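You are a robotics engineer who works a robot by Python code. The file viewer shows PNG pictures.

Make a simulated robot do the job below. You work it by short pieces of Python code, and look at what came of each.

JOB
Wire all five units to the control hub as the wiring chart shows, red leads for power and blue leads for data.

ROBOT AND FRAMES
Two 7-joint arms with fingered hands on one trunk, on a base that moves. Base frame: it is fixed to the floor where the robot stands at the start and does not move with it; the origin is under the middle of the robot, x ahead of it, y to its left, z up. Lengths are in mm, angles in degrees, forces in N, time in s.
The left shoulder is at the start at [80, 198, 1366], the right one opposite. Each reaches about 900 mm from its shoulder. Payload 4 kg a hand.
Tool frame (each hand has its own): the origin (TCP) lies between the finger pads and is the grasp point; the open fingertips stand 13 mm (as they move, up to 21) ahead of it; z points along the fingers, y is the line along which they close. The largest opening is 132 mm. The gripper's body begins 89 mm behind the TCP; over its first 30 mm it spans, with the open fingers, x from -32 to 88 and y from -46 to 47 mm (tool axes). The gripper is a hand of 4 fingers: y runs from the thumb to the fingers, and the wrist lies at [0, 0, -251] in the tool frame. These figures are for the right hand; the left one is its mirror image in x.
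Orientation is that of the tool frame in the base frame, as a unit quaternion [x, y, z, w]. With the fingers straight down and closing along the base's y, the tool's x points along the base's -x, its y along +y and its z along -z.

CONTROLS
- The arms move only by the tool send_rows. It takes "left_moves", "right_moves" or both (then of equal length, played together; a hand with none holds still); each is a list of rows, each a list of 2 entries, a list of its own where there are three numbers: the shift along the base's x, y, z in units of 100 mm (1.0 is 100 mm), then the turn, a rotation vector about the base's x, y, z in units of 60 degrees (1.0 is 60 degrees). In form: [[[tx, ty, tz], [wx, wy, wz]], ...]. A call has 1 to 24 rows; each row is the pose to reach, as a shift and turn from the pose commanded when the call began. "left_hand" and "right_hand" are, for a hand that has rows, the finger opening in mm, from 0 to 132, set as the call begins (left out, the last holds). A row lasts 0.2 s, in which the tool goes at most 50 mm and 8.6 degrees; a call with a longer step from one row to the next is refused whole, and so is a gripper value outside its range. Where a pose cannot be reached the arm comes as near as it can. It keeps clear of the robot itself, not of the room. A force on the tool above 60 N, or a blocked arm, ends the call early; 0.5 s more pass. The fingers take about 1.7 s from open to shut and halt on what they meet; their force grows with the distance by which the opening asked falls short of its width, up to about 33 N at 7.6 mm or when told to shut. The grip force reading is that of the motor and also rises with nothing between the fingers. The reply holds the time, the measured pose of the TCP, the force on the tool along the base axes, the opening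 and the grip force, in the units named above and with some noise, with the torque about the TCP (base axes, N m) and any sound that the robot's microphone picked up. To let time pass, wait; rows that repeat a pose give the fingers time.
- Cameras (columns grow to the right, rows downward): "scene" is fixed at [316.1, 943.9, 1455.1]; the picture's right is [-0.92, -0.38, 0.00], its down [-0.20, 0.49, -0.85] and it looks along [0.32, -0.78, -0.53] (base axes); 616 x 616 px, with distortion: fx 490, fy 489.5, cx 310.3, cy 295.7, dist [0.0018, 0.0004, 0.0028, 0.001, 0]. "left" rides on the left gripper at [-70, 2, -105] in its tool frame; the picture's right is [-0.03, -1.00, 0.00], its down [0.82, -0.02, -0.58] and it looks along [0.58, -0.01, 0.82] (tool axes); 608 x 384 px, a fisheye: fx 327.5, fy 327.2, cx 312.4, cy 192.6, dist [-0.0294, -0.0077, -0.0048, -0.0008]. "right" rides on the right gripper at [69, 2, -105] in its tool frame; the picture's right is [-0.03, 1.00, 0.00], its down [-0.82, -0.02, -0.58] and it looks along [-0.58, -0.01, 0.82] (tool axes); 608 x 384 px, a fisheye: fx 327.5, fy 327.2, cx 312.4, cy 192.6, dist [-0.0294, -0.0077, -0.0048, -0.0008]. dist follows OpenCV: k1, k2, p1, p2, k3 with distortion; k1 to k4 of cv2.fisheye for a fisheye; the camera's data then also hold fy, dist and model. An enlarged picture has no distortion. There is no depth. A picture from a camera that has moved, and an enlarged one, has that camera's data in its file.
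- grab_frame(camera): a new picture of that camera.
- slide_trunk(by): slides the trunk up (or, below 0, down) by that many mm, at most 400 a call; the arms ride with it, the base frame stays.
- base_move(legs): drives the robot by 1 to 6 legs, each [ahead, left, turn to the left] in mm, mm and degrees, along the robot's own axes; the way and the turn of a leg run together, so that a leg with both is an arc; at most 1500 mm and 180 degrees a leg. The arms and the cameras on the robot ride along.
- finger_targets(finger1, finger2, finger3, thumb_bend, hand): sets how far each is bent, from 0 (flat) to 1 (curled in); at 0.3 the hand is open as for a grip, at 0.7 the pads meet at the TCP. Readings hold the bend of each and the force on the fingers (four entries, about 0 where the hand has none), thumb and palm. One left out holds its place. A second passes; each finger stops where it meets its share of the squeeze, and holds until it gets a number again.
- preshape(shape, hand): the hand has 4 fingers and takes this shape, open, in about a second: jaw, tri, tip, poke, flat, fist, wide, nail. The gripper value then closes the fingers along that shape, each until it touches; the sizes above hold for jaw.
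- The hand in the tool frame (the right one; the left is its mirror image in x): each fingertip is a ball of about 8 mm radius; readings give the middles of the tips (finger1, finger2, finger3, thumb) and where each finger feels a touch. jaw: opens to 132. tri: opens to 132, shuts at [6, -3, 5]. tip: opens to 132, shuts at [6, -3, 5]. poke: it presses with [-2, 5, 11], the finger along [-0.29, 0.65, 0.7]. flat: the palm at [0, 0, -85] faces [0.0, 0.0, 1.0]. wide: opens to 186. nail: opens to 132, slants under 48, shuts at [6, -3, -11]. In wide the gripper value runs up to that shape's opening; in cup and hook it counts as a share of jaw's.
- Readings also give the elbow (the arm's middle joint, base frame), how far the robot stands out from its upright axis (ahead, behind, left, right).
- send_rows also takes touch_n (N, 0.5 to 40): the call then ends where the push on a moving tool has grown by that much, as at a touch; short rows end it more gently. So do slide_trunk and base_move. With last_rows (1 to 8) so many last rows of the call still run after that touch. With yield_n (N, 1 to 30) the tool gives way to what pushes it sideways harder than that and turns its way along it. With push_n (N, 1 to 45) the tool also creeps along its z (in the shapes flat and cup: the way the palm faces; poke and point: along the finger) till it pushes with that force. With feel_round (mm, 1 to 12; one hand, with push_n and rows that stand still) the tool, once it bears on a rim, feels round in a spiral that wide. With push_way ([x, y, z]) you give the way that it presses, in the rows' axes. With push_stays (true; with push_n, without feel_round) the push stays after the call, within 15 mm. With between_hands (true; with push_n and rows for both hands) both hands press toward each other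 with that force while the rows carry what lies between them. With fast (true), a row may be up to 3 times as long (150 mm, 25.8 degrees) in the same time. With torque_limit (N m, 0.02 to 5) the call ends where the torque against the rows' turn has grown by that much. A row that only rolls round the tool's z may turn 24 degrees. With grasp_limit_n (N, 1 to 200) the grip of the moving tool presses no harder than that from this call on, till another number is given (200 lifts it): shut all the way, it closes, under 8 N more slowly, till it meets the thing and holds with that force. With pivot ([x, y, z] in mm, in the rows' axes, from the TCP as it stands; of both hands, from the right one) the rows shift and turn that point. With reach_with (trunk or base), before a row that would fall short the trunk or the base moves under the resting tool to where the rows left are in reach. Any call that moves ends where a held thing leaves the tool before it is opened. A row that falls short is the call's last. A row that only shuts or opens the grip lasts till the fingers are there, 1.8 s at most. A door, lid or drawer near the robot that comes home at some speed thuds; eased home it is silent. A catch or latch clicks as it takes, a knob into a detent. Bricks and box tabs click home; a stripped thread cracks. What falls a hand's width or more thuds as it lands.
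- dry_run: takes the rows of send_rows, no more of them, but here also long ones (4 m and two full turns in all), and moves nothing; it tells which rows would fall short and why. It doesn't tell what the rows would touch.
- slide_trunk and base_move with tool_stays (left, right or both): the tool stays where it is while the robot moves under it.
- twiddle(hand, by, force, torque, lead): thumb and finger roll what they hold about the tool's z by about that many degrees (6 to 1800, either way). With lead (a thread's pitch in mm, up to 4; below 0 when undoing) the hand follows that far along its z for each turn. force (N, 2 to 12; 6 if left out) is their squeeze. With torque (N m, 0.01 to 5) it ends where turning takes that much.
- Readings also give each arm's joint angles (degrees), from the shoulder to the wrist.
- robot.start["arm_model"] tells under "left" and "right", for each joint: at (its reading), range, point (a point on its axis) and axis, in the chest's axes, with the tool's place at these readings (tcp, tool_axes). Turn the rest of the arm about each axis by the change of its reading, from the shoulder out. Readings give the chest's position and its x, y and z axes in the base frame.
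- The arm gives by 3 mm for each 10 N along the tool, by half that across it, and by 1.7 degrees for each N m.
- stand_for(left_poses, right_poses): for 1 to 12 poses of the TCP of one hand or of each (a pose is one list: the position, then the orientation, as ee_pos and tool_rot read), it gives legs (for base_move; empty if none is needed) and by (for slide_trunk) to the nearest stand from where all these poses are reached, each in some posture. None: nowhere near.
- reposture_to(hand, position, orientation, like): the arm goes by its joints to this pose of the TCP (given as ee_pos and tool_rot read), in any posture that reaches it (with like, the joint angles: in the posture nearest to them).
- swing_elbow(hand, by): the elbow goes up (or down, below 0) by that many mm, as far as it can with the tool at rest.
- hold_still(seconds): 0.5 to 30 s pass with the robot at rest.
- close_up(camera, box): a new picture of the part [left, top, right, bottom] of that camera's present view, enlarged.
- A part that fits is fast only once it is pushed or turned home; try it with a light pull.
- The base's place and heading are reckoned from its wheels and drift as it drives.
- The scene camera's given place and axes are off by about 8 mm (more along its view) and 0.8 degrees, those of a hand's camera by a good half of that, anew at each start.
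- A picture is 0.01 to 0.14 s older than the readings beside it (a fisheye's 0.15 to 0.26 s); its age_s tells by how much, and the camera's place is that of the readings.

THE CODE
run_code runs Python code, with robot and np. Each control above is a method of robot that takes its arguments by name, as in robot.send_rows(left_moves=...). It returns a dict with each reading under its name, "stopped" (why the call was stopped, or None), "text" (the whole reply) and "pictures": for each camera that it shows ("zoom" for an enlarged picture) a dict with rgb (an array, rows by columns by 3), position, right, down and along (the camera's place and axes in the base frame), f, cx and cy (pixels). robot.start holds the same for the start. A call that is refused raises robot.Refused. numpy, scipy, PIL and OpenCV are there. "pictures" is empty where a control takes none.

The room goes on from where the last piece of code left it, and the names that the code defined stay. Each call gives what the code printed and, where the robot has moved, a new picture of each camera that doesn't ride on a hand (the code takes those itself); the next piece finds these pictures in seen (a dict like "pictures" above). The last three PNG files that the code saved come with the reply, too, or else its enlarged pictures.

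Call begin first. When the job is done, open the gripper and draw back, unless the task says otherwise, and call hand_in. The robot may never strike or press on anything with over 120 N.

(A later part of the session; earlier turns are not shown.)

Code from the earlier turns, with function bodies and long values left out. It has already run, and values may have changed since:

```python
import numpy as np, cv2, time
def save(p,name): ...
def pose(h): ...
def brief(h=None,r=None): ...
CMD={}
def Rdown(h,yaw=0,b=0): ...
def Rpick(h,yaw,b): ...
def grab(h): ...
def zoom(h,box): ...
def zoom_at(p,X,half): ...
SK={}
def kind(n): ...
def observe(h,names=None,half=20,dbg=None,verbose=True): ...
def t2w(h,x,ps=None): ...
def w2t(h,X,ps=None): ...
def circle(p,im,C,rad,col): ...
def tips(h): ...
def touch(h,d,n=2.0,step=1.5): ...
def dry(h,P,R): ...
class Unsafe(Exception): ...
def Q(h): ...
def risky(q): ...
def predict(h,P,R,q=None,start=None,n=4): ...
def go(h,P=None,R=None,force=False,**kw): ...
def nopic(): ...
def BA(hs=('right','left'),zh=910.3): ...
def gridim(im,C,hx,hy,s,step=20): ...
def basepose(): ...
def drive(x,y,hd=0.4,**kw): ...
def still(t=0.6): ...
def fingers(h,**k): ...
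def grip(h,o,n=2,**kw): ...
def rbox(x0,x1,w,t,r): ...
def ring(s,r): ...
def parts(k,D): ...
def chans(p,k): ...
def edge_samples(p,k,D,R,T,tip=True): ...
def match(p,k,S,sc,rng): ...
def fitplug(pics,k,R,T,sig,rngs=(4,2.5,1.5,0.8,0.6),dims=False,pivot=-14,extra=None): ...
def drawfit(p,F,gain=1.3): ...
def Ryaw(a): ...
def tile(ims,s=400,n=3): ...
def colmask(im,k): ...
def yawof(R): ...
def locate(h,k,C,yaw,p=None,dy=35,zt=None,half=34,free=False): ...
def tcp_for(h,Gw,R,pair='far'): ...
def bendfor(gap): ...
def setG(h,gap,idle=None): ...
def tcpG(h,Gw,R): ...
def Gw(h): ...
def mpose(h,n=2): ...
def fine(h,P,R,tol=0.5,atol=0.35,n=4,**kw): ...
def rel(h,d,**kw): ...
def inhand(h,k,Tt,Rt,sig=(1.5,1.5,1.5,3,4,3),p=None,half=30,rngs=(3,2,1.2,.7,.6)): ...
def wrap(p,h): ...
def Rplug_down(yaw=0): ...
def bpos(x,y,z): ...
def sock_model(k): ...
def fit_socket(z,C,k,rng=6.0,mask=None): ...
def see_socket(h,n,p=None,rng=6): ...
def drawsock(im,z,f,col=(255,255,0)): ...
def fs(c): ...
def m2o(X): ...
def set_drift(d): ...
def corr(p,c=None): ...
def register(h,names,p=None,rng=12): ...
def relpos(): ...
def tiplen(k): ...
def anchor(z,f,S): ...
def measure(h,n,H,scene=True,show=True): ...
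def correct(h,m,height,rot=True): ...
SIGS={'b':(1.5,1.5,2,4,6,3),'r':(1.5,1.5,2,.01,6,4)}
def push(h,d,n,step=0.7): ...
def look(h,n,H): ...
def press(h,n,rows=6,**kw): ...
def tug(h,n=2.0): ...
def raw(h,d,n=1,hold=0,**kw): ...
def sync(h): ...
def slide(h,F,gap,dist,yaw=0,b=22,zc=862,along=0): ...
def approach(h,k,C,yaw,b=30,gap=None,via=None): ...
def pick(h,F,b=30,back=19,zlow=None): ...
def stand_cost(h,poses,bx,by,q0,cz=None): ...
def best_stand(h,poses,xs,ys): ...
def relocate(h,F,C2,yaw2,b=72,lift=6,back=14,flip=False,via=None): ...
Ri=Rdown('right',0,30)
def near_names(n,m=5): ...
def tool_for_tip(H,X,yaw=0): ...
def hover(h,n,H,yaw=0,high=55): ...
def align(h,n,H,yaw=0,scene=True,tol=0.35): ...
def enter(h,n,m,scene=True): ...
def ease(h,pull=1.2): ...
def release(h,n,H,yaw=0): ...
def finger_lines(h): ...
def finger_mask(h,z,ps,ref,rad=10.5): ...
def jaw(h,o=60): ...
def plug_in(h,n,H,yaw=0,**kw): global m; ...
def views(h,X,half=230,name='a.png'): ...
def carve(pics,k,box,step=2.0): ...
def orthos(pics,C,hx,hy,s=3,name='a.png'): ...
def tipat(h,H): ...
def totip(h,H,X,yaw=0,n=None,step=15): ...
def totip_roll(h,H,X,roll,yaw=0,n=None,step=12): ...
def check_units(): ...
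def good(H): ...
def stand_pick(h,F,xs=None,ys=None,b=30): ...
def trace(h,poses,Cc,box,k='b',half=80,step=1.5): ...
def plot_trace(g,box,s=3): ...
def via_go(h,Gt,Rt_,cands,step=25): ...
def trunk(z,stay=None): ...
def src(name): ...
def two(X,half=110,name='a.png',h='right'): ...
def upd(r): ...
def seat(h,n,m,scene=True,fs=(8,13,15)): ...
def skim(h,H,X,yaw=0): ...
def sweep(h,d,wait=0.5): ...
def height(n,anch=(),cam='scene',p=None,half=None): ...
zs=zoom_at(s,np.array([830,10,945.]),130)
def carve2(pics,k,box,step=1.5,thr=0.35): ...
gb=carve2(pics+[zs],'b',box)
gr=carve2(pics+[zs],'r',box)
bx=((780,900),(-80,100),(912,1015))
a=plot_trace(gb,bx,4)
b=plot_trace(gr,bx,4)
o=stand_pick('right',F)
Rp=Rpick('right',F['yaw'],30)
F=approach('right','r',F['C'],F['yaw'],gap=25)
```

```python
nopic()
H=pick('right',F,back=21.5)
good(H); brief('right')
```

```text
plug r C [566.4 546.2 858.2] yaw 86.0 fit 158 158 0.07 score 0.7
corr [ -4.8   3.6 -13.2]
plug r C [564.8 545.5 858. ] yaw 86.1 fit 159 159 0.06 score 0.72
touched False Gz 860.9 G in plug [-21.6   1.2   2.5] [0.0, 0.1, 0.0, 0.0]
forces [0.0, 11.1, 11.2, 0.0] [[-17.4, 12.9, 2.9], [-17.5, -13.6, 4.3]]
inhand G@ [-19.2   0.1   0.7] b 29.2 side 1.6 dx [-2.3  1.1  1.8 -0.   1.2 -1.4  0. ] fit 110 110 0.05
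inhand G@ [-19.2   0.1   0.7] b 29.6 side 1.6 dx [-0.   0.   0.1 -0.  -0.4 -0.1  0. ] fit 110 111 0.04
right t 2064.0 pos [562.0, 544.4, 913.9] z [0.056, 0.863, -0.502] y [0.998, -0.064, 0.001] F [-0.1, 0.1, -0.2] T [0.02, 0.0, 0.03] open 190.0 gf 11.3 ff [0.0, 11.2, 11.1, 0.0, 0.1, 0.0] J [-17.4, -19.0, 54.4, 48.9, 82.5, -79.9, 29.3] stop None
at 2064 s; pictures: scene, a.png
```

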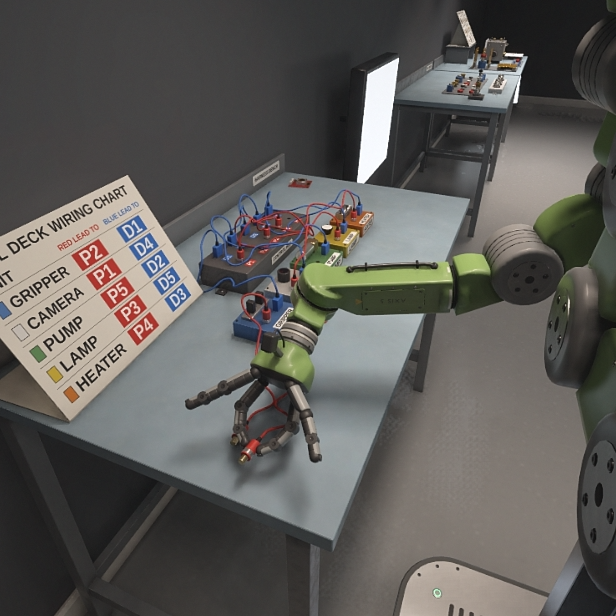

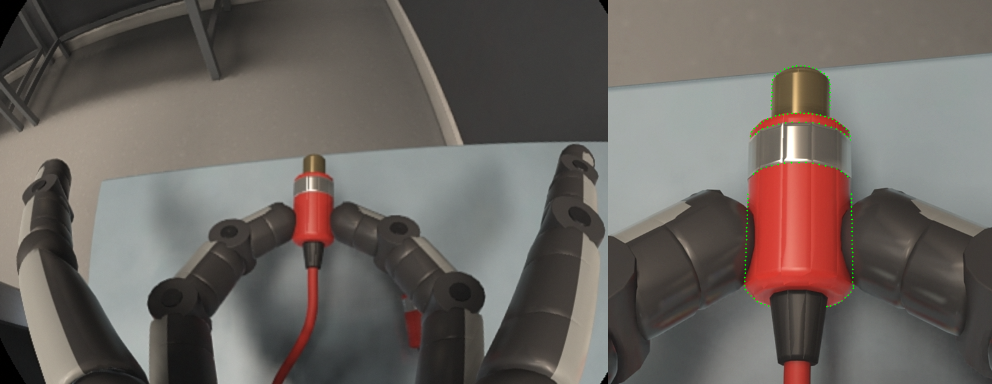

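```python
nopic()
sync('right')
rel('right',(5,-50,110),step=25)
via_go('right',np.array([615,420,1070.]),Ri,[(np.array([590,460,1060.]),Rpick('right',60,45)),(np.array([590,460,1060.]),Rpick('right',85,55))])
drive(60,390)
trunk(1450); sync('right'); brief('right')
R42=Rdown('right',0,42)
P,R=CMD['right']; go('right',[560,P[1]-30,1170],R42,step=20)
drive(60,110)
p=two([680,160,1020],240); brief('right')
```

```text
[ 590.  460. 1060.] False 35
[ 590.  460. 1060.] True 25
base [61.0, 387.0, 1.4] None
chest [63.0, 390.5, 1429.3] None
right t 2075.2 pos [551.0, 408.6, 1117.9] z [0.495, -0.001, -0.869] y [0.004, 1.0, 0.001] F [-0.3, -0.5, -0.1] T [0.01, 0.04, -0.02] open 190.0 gf 11.3 ff [0.1, 11.1, 11.2, 0.1, 0.1, 0.0] J [-36.2, -18.1, 61.6, 85.5, 29.5, -131.0, -12.8] stop None
base [58.0, 114.8, 1.5] None
right t 2079.5 pos [555.8, 101.4, 1171.1] z [0.668, -0.001, -0.744] y [-0.001, 1.0, -0.003] F [-0.6, 0.0, 0.3] T [0.01, 0.0, -0.01] open 190.0 gf 11.2 ff [0.1, 11.3, 11.2, 0.0, 0.0, 0.0] J [-35.6, -22.9, 60.2, 98.8, 19.0, -123.7, -21.8] stop None
at 2080 s; pictures: scene, a.png
```

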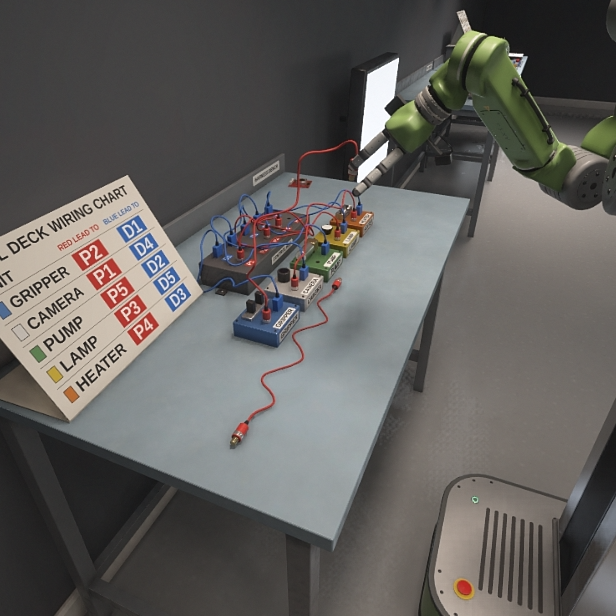

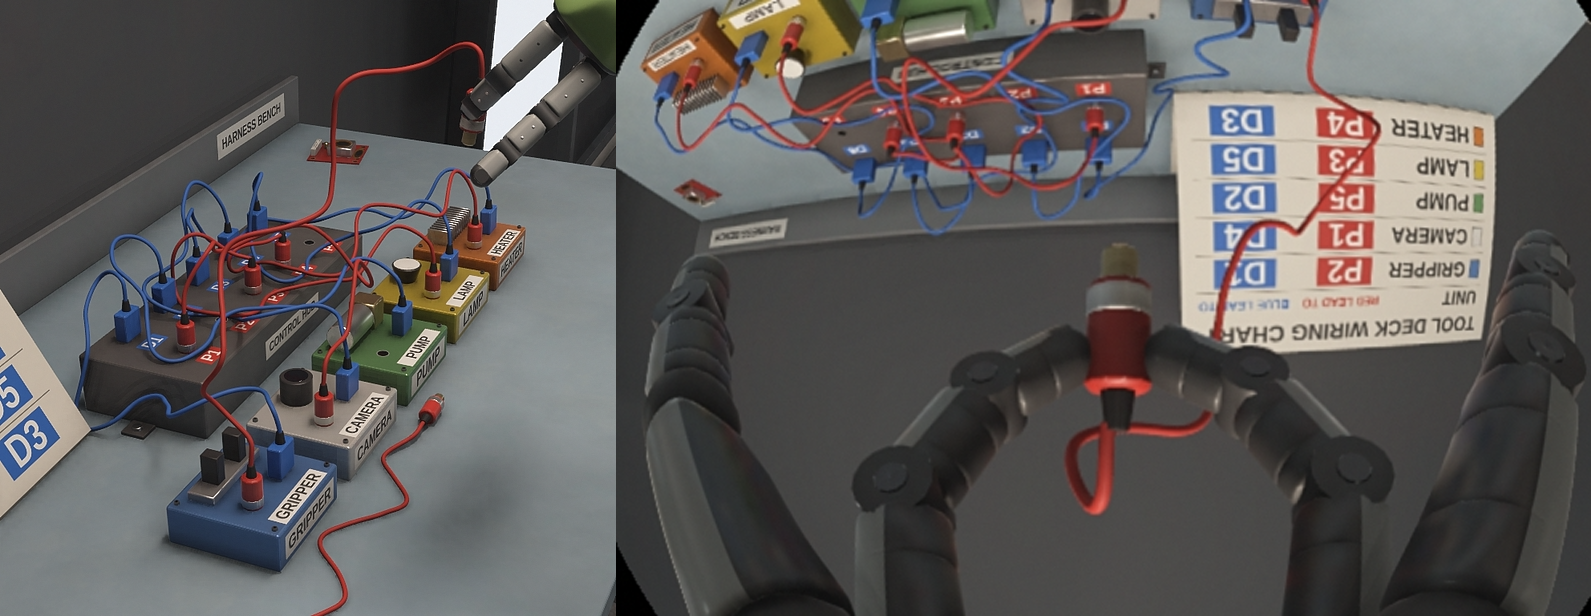

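```python
nopic()
drive(188,55); sync('right'); brief('right')
go('right',tcpG('right',[770,15,1160],Ri),Ri,step=25)
trunk(1345); sync('right')
go('right',tcpG('right',[790,15,1060],Ri),Ri,step=20)
p=two([790,90,980],220); H=inhand('right','r',H['Tt'],H['Rt'],sig=SIGS['r'],p=p)
register('right',['P5','P2','pumpP'],p,14); brief('right')
```

```text
base [194.1, 54.7, 1.4] None
right t 2082.3 pos [687.9, 40.7, 1170.9] z [0.668, 0.0, -0.744] y [0.0, 1.0, 0.0] F [-0.5, 0.7, 0.2] T [0.01, 0.0, -0.01] open 190.0 gf 11.0 ff [0.0, 11.2, 11.1, 0.1, 0.0, 0.0] J [-35.6, -22.9, 60.2, 98.8, 19.0, -123.7, -21.8] stop None
chest [193.3, 54.2, 1348.0] None
inhand G@ [-19.4   0.    0.6] b 33.6 side 2.3 dx [ 0.2  0.1  0.1  0.  -4.  -0.6  0. ] fit 109 109 0.05
drift [-3.41  4.88  0.31] ['P5'] res 0.0
right t 2087.0 pos [772.1, 13.1, 1054.4] z [0.5, -0.002, -0.866] y [0.002, 1.0, -0.001] F [-0.9, -0.2, -0.2] T [0.0, -0.01, 0.01] open 190.0 gf 11.0 ff [0.0, 11.2, 11.2, 0.0, 0.0, 0.0] J [-21.3, -5.2, 58.0, 76.4, 33.1, -125.9, -27.7] stop None
at 2087 s; pictures: scene, a.png
```

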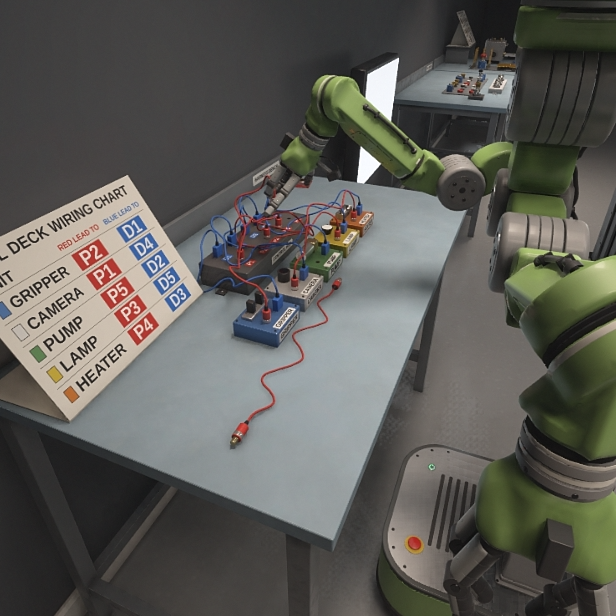

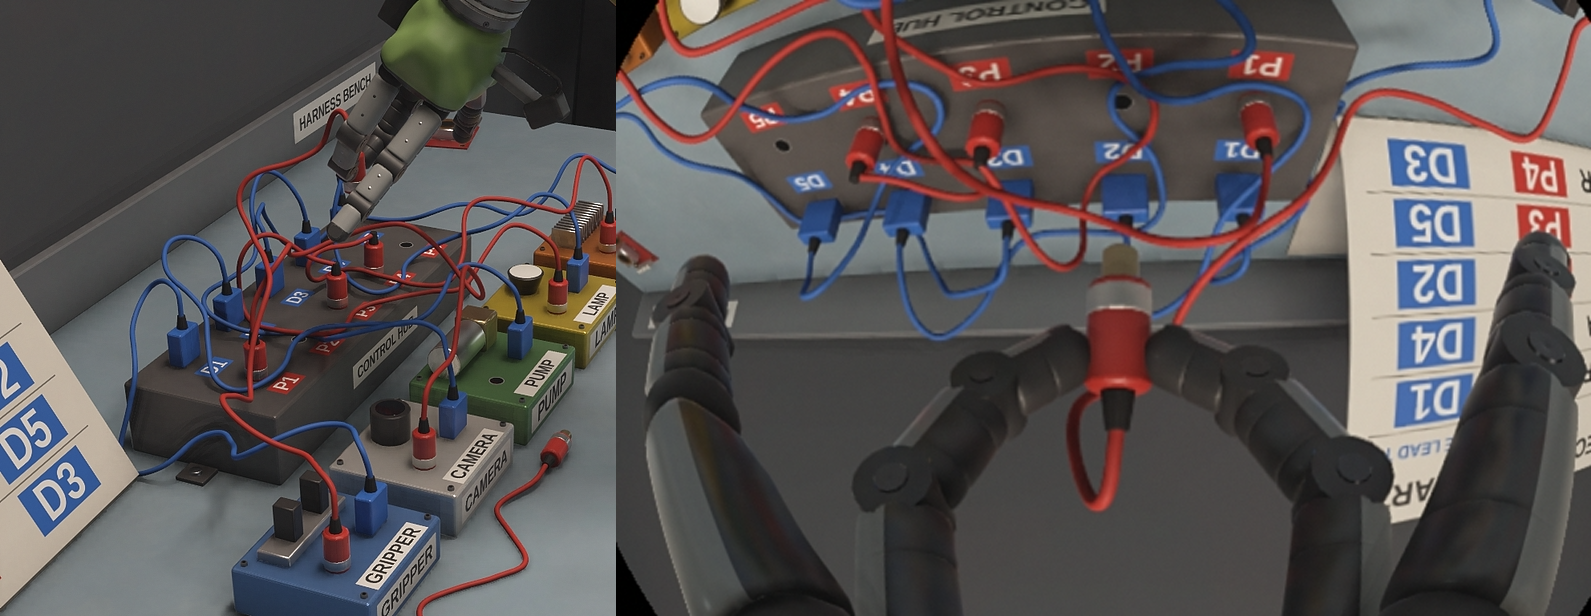

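```python
nopic()
totip('right',H,SK['P2']+[-38,5,100],0)
totip('right',H,SK['P2']+[-35,5,48],0,n=3)
totip('right',H,SK['P2']+[2,4,42],0,n=3)
p=two(SK['P2']+[0,0,40],110); H=inhand('right','r',H['Tt'],H['Rt'],sig=SIGS['r'],p=p); register('right',['P2','P5'],p,8); brief('right')
```

```text
at [808.6  22.5 957.6] stopped False [1.0, -0.7, -0.3]
at [845.2  20.3 952.8] stopped False [-0.4, -0.1, 0.5]
inhand G@ [-19.3   0.    0.4] b 34.0 side 2.2 dx [-0.1 -0.   0.2 -0.  -0.4  0.   0. ] fit 112 113 0.04
no socket seen
right t 2095.5 pos [826.7, 20.4, 977.4] z [0.552, -0.032, -0.833] y [0.001, 0.999, -0.037] F [0.3, 0.1, 0.7] T [0.02, 0.04, -0.01] open 190.0 gf 11.1 ff [0.1, 11.2, 11.2, 0.1, 0.0, 0.0] J [-21.2, 2.5, 43.0, 69.9, 17.8, -102.1, -38.8] stop None
at 2096 s; pictures: scene, a.png
```

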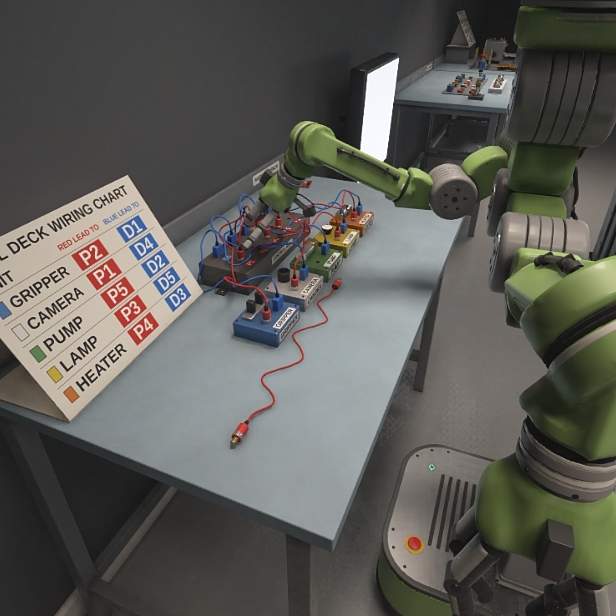

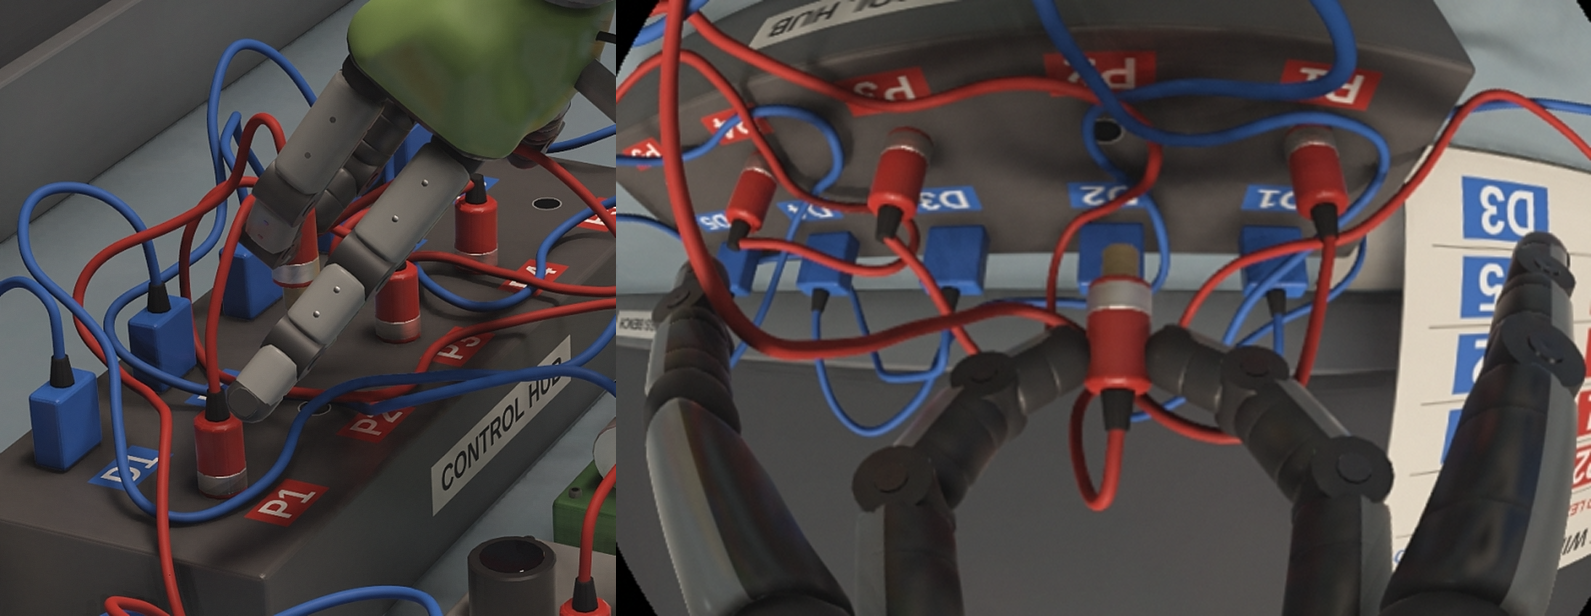

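```python
nopic()
totip('right',H,SK['P2']+[4,4,16],0,n=3)
p=two(SK['P2']+[0,0,20],70,'b.png')
register('right',['P2'],p,8)
brief('right')
```

```text
at [847.9  21.  924. ] stopped False [-0.1, 0.3, 0.4]
no socket seen
right t 2098.3 pos [829.9, 21.1, 948.8] z [0.552, -0.031, -0.833] y [-0.001, 0.999, -0.038] F [0.3, 0.3, 0.2] T [-0.03, -0.01, 0.01] open 190.0 gf 11.2 ff [0.0, 11.2, 11.3, 0.0, 0.0, 0.0] J [-21.0, 2.8, 40.1, 68.5, 15.4, -96.8, -40.4] stop None
at 2098 s; pictures: scene, b.png
```

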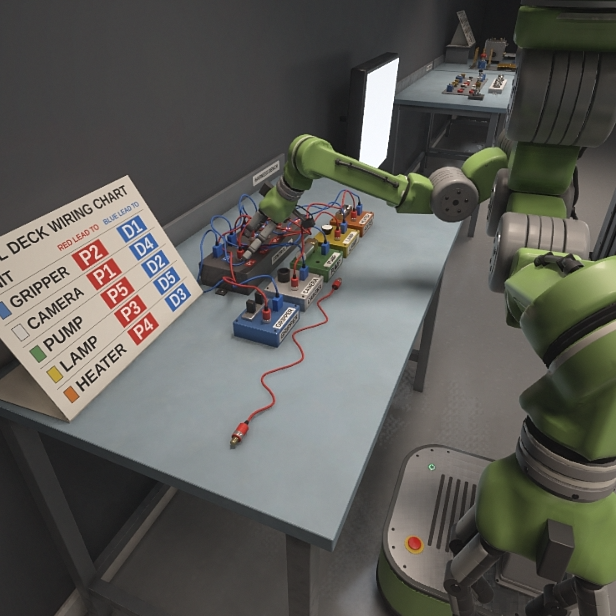

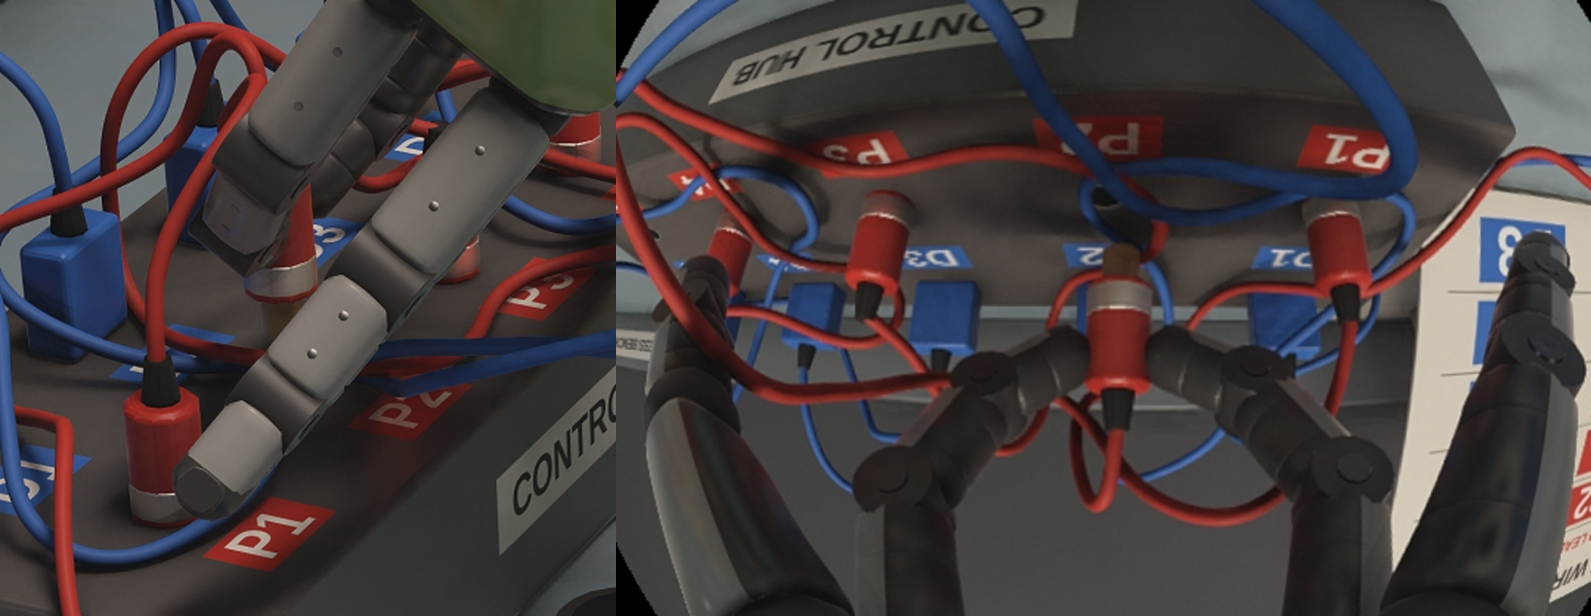

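```python
nopic()
skim('right',H,SK['P2']+[5,3,0])
sweep('right',(-3,-24,0.6),1.0)
p=two(SK['P2']+[0,0,20],70,'a.png')
sweep('right',(-2,41,0.0),1.0)
p=two(SK['P2']+[0,0,20],70,'b.png')
sweep('right',(-8,-18,0),0); sweep('right',(-20,-6,0),1.0)
p=two(SK['P2']+[0,0,20],70,'c.png'); brief('right')
```

```text
at [848.   20.3 916. ] stopped False [-0.3, 0.4, 0.3]
skim True [-0.07, 0.4, 0.1] [830.1, 21.3, 933.5]
sweep False [0.2, -0.2, -0.4] [827.6, -4.1, 935.0]
sweep False [0.3, -0.1, -0.6] [823.4, 36.1, 934.0]
sweep False [-1.1, 0.4, -0.1] [816.5, 18.9, 934.8]
sweep False [0.2, 0.2, 0.0] [795.8, 12.9, 935.1]
right t 2121.0 pos [796.3, 12.6, 935.4] z [0.552, -0.032, -0.833] y [0.001, 0.999, -0.037] F [0.2, 0.0, -0.1] T [0.01, 0.01, 0.01] open 190.0 gf 11.3 ff [0.0, 11.4, 11.1, 0.0, 0.1, 0.1] J [-21.6, -4.9, 42.1, 73.8, 14.9, -96.5, -39.9] stop None
at 2121 s; pictures: scene, a.png, b.png, c.png
```

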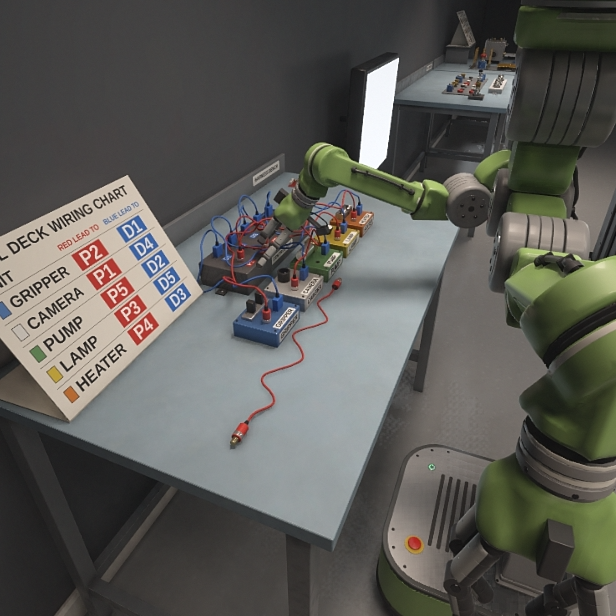

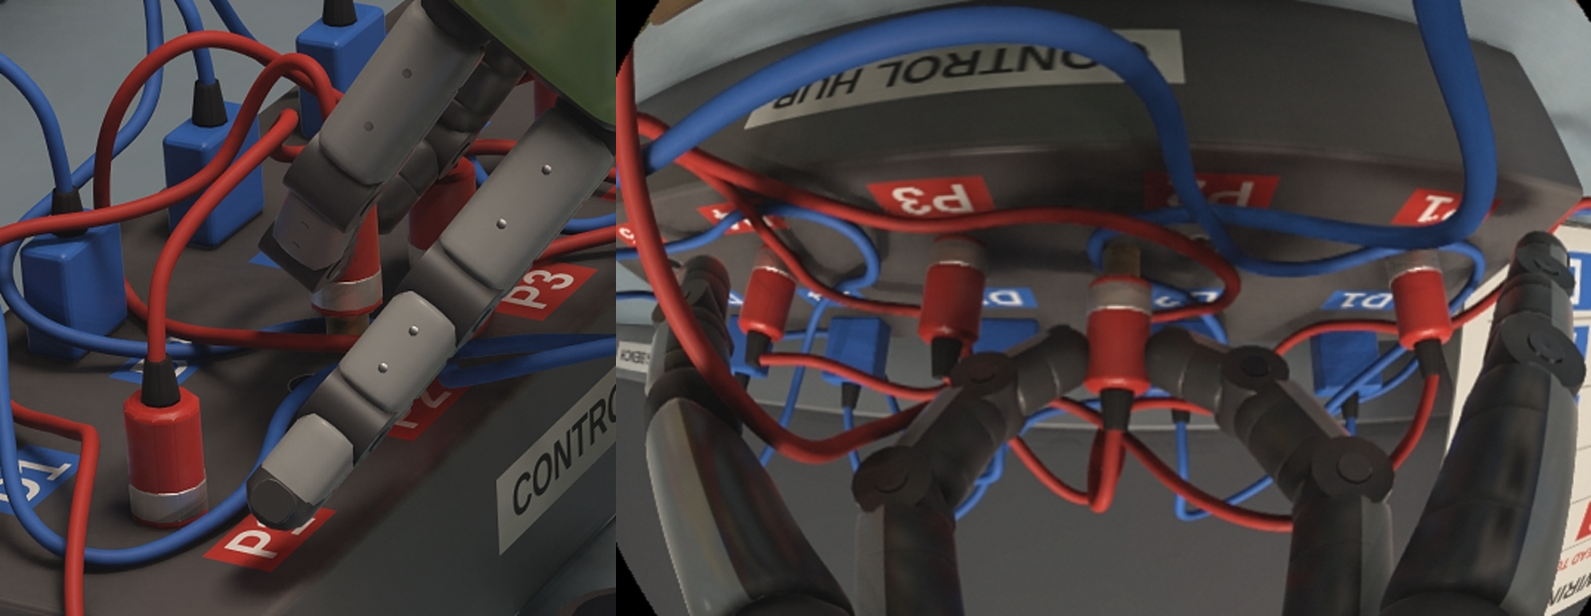

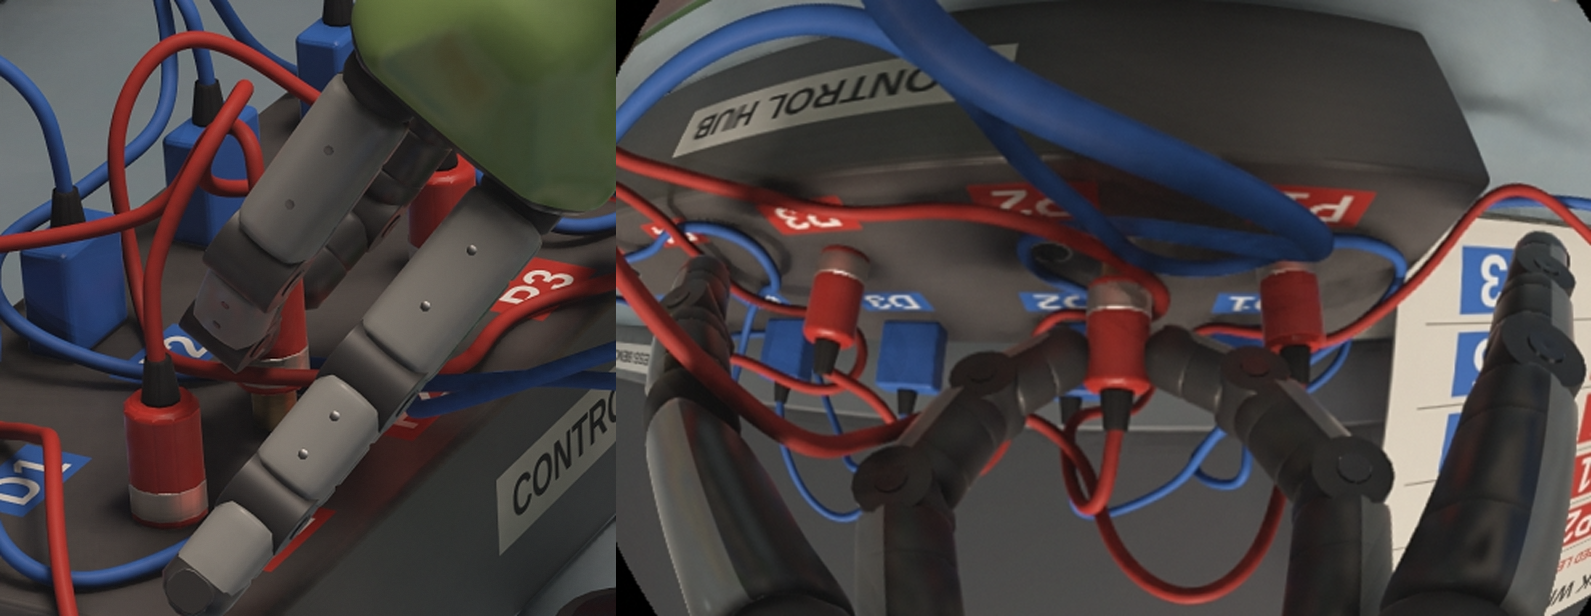

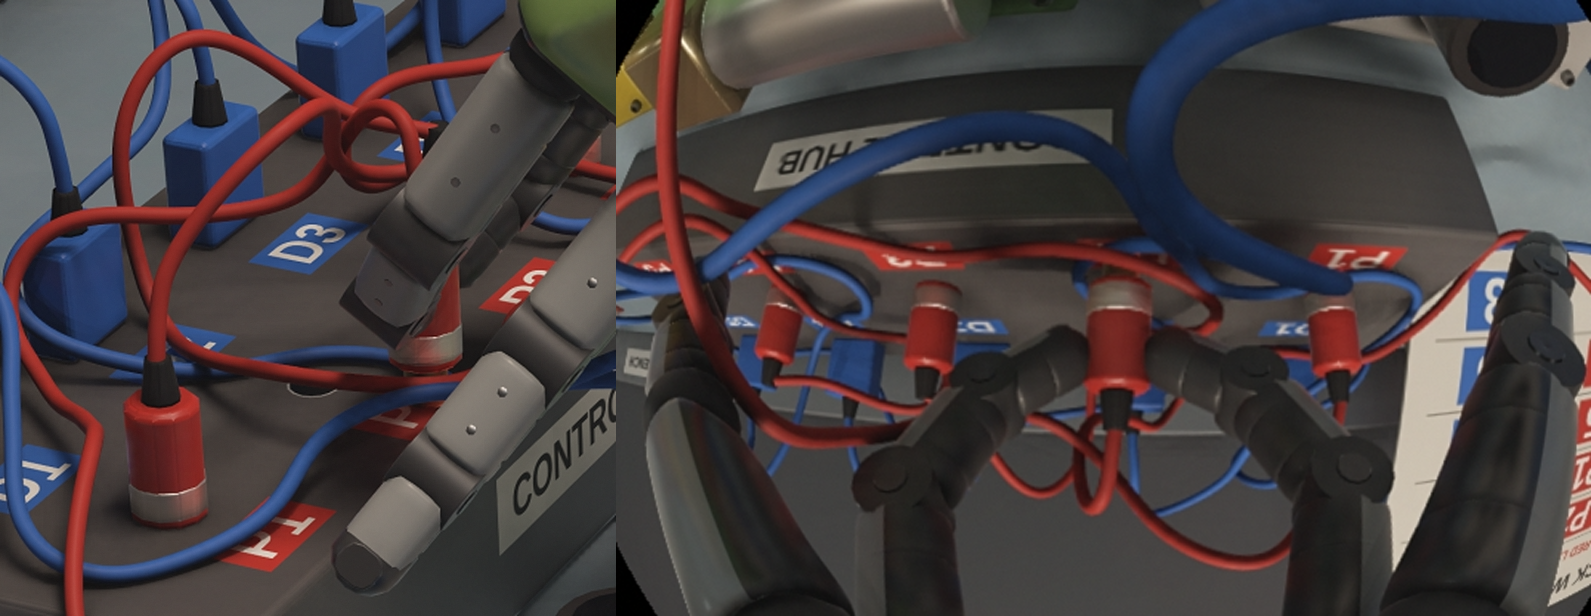

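```python
nopic()
sweep('right',(8,-20,0),0.5); sweep('right',(24,-1,0),1.0); sweep('right',(-2,25,4),1.0)
m=measure('right','P2',H,True)
p=grab('right'); s=grab('scene')
z1=zoom_at(p,SK['P2']+[-3,0,8],45); z2=zoom_at(s,SK['P2']+[0,0,10],60)
save(np.hstack([cv2.resize(z1['rgb'],(616,616)),z2['rgb']]),'b.png'); brief('right')
```

```text
sweep False [0.2, 0.5, 0.8] [805.0, -5.3, 934.0]
sweep False [0.2, 0.5, 0.7] [827.7, -7.5, 935.0]
sweep False [-0.3, -0.6, 0.2] [827.2, 17.8, 937.6]
tip [1.6, 1.4, 3.6] tilt [1.0, 1.1, 0.0] sock 24 edges [107, 49] slide -2.6
right t 2132.6 pos [827.2, 17.7, 937.4] z [0.552, -0.032, -0.833] y [0.001, 0.999, -0.037] F [0.3, 0.3, 0.6] T [-0.03, 0.0, -0.03] open 190.0 gf 11.6 ff [0.0, 11.3, 11.3, 0.0, 0.0, 0.0] J [-20.6, 1.5, 40.3, 67.8, 14.5, -94.5, -41.2] stop None
at 2133 s; pictures: scene, a.png, b.png
```

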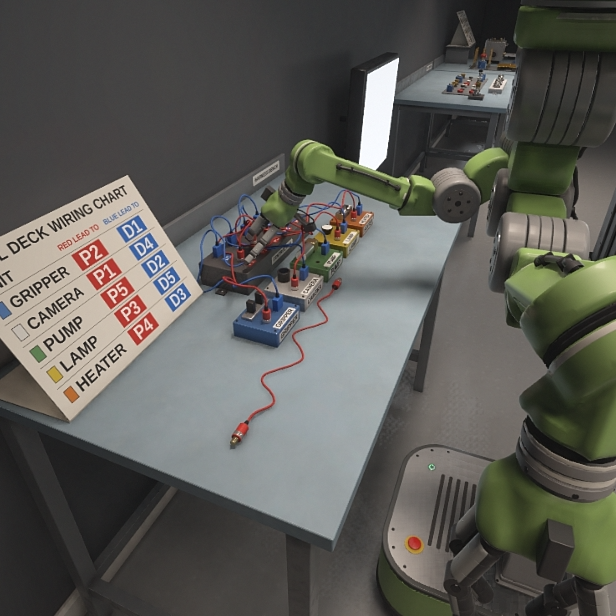

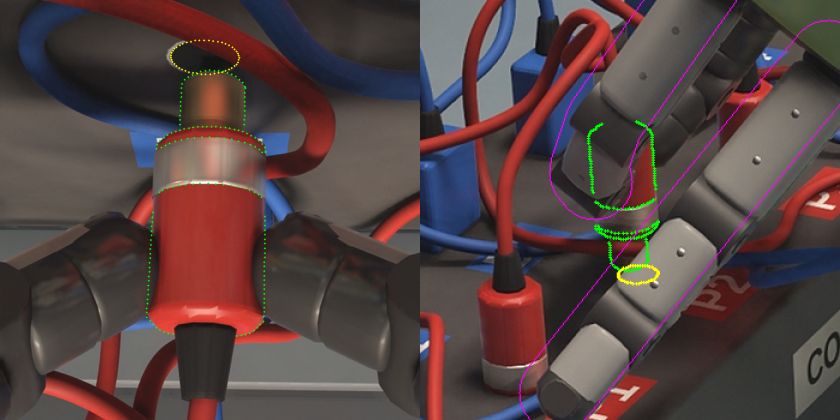

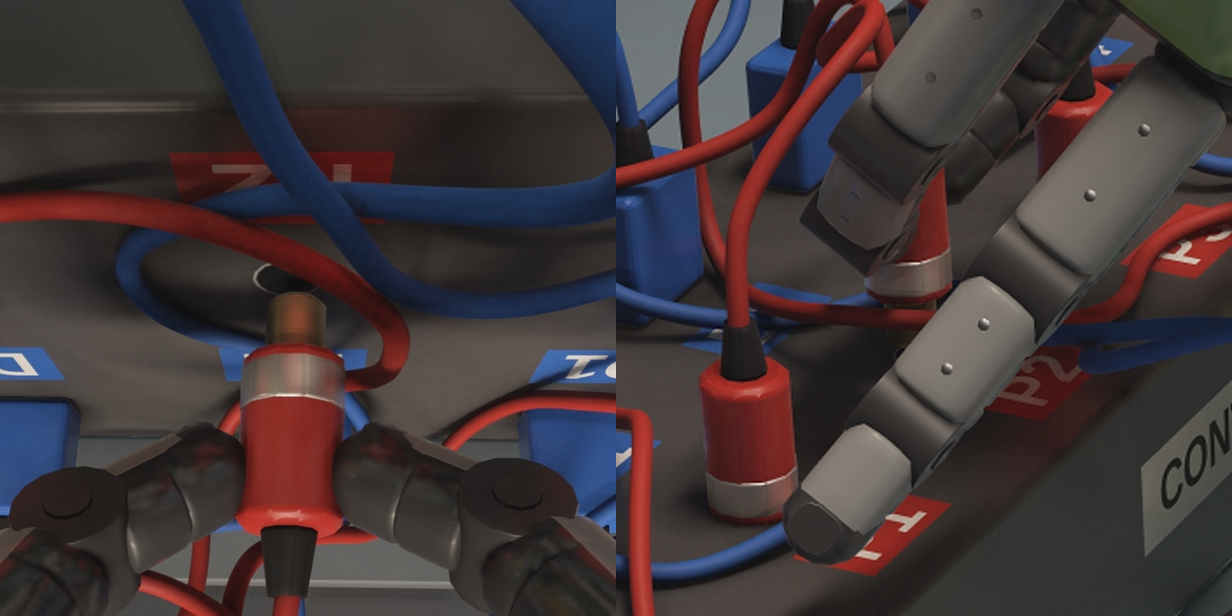

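```python
nopic()
m=align('right','P2',m['H'],0,first=False)
m=enter('right','P2',m)
```

```text
tip [1.6, 1.4, 3.6] tilt [1.0, 1.1, 0.0] sock 24 edges [107, 49] slide -2.7
tip [-0.8, 0.1, 5.3] tilt [-0.0, 0.0, 0.0] sock 27 edges [112, 76] slide -1.5
anchor P5
tip [-0.1, -0.1, 4.8] tilt [-0.1, -0.0, -0.0] sock 46 edges [111, 75] slide -5.8
down True [0.3, 1.0, 0.5]
press 3 None [-0.7 -0.5 -1.8] [0.2, -1.6, 3.1] [0.0, 10.8, 11.8, 0.0] []
anchor P5
tip [-0.2, 0.1, -3.0] tilt [-1.2, 0.9, 0.0] sock 48 edges [95, 63] slide -4.6
at 2142 s; pictures: scene, a.png
```

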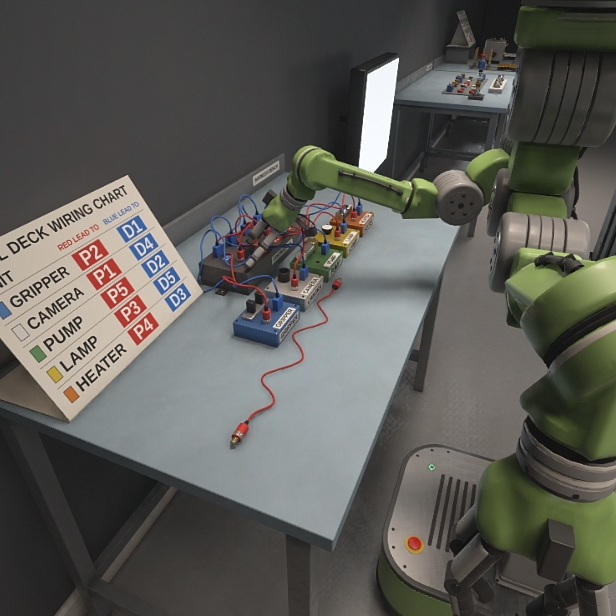

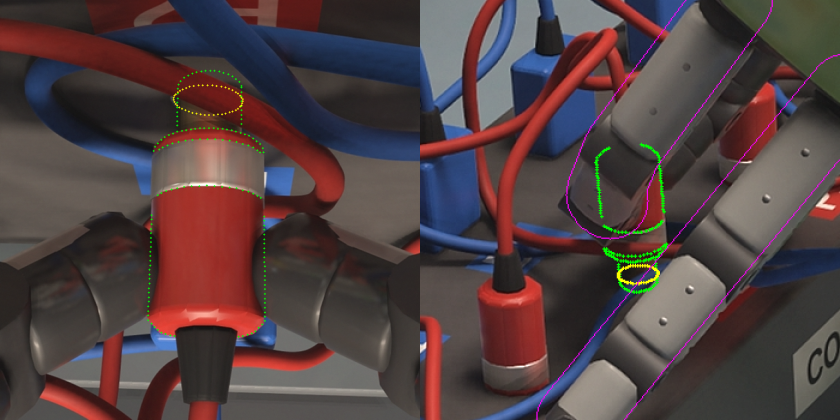

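```python
nopic()
H=seat('right','P2',m)
```

```text
press 8 [-0.6, 0.1, 7.5] [0.0, 12.0, 12.3, 0.0] None
anchor P5
tip [0.2, -0.2, -6.0] tilt [0.0, 0.6, 0.0] sock 43 edges [71, 78] slide -1.7
HEARD 2147.2 heard: snap
press 13 [0.8, -0.3, 10.3] [0.6, 12.5, 13.0, 0.1] None
home [-0.5, -0.7, 11.8] [3.0, 11.1, 13.5, 0.0] None
inhand G@ [-17.4  -1.1   0.1] b 35.3 side 2.8 dx [-1.   0.4  0.3 -0.   0.5  0.3  0. ] fit 53 57 0.05
shoulder above top [-1.  -1.7 -0.8]
at 2149 s; pictures: scene, a.png
```

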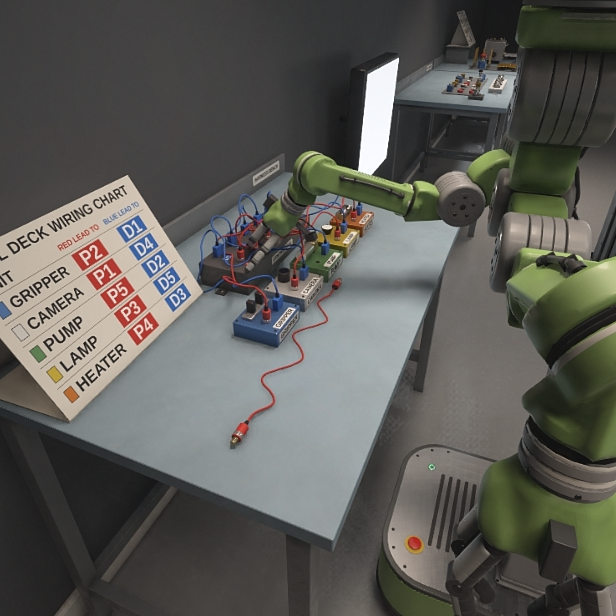

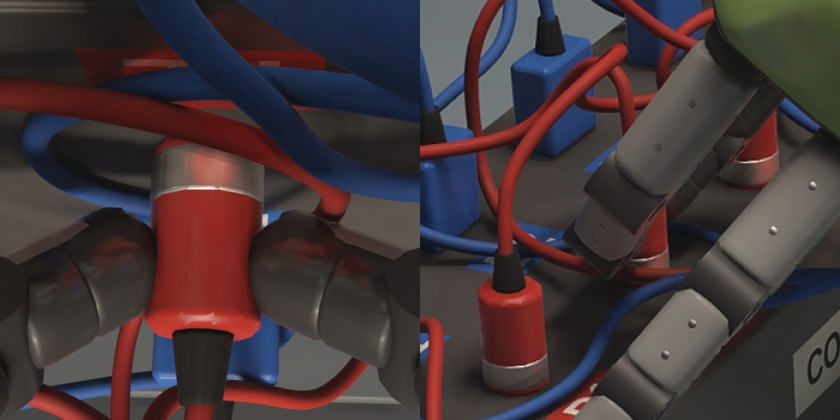

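```python
nopic()
def back_off(h,ds,n=3):
    for d in ds:
        p0=pose(h)[0]; d=np.array(d,float)
        for k in range(3):
            rem=p0+d-pose(h)[0]
            if np.linalg.norm(rem)<3: break
            r=touch(h,rem,n=n,step=5)
            if not r['stopped']: break
            print(r['stopped'],r[h+'_wrist_force'])
            if 'left the tool' not in r['stopped']: save(grab(h),'a.png'); raise Unsafe('snag')
o=ease('right')
assert o[-1][0]<-1
setG('right',30); sync('right')
back_off('right',[(-20,0,30),(-15,0,40)])
p=two([800,20,970],170,'a.png')
back_off('right',[(-5,0,60)])
p=two([800,20,970],200,'b.png')
im=height('P2',['P5']); save(im,'c.png')
```

```text
ease [(11.86, 921.1), (7.93, 921.4), (2.92, 921.5), (-2.39, 922.4)]
stopped in row 8 (right hand): the held thing left the tool; the commanded pose is now the measured one [0.5, 0.1, -0.8]
P2 scene shoulder above top [ 0.01 -0.01 -0.56] tilt [ 0.  -0.8 -0.5] fit 74 102 anchors []
at 2163 s; pictures: scene, a.png, b.png, c.png
```

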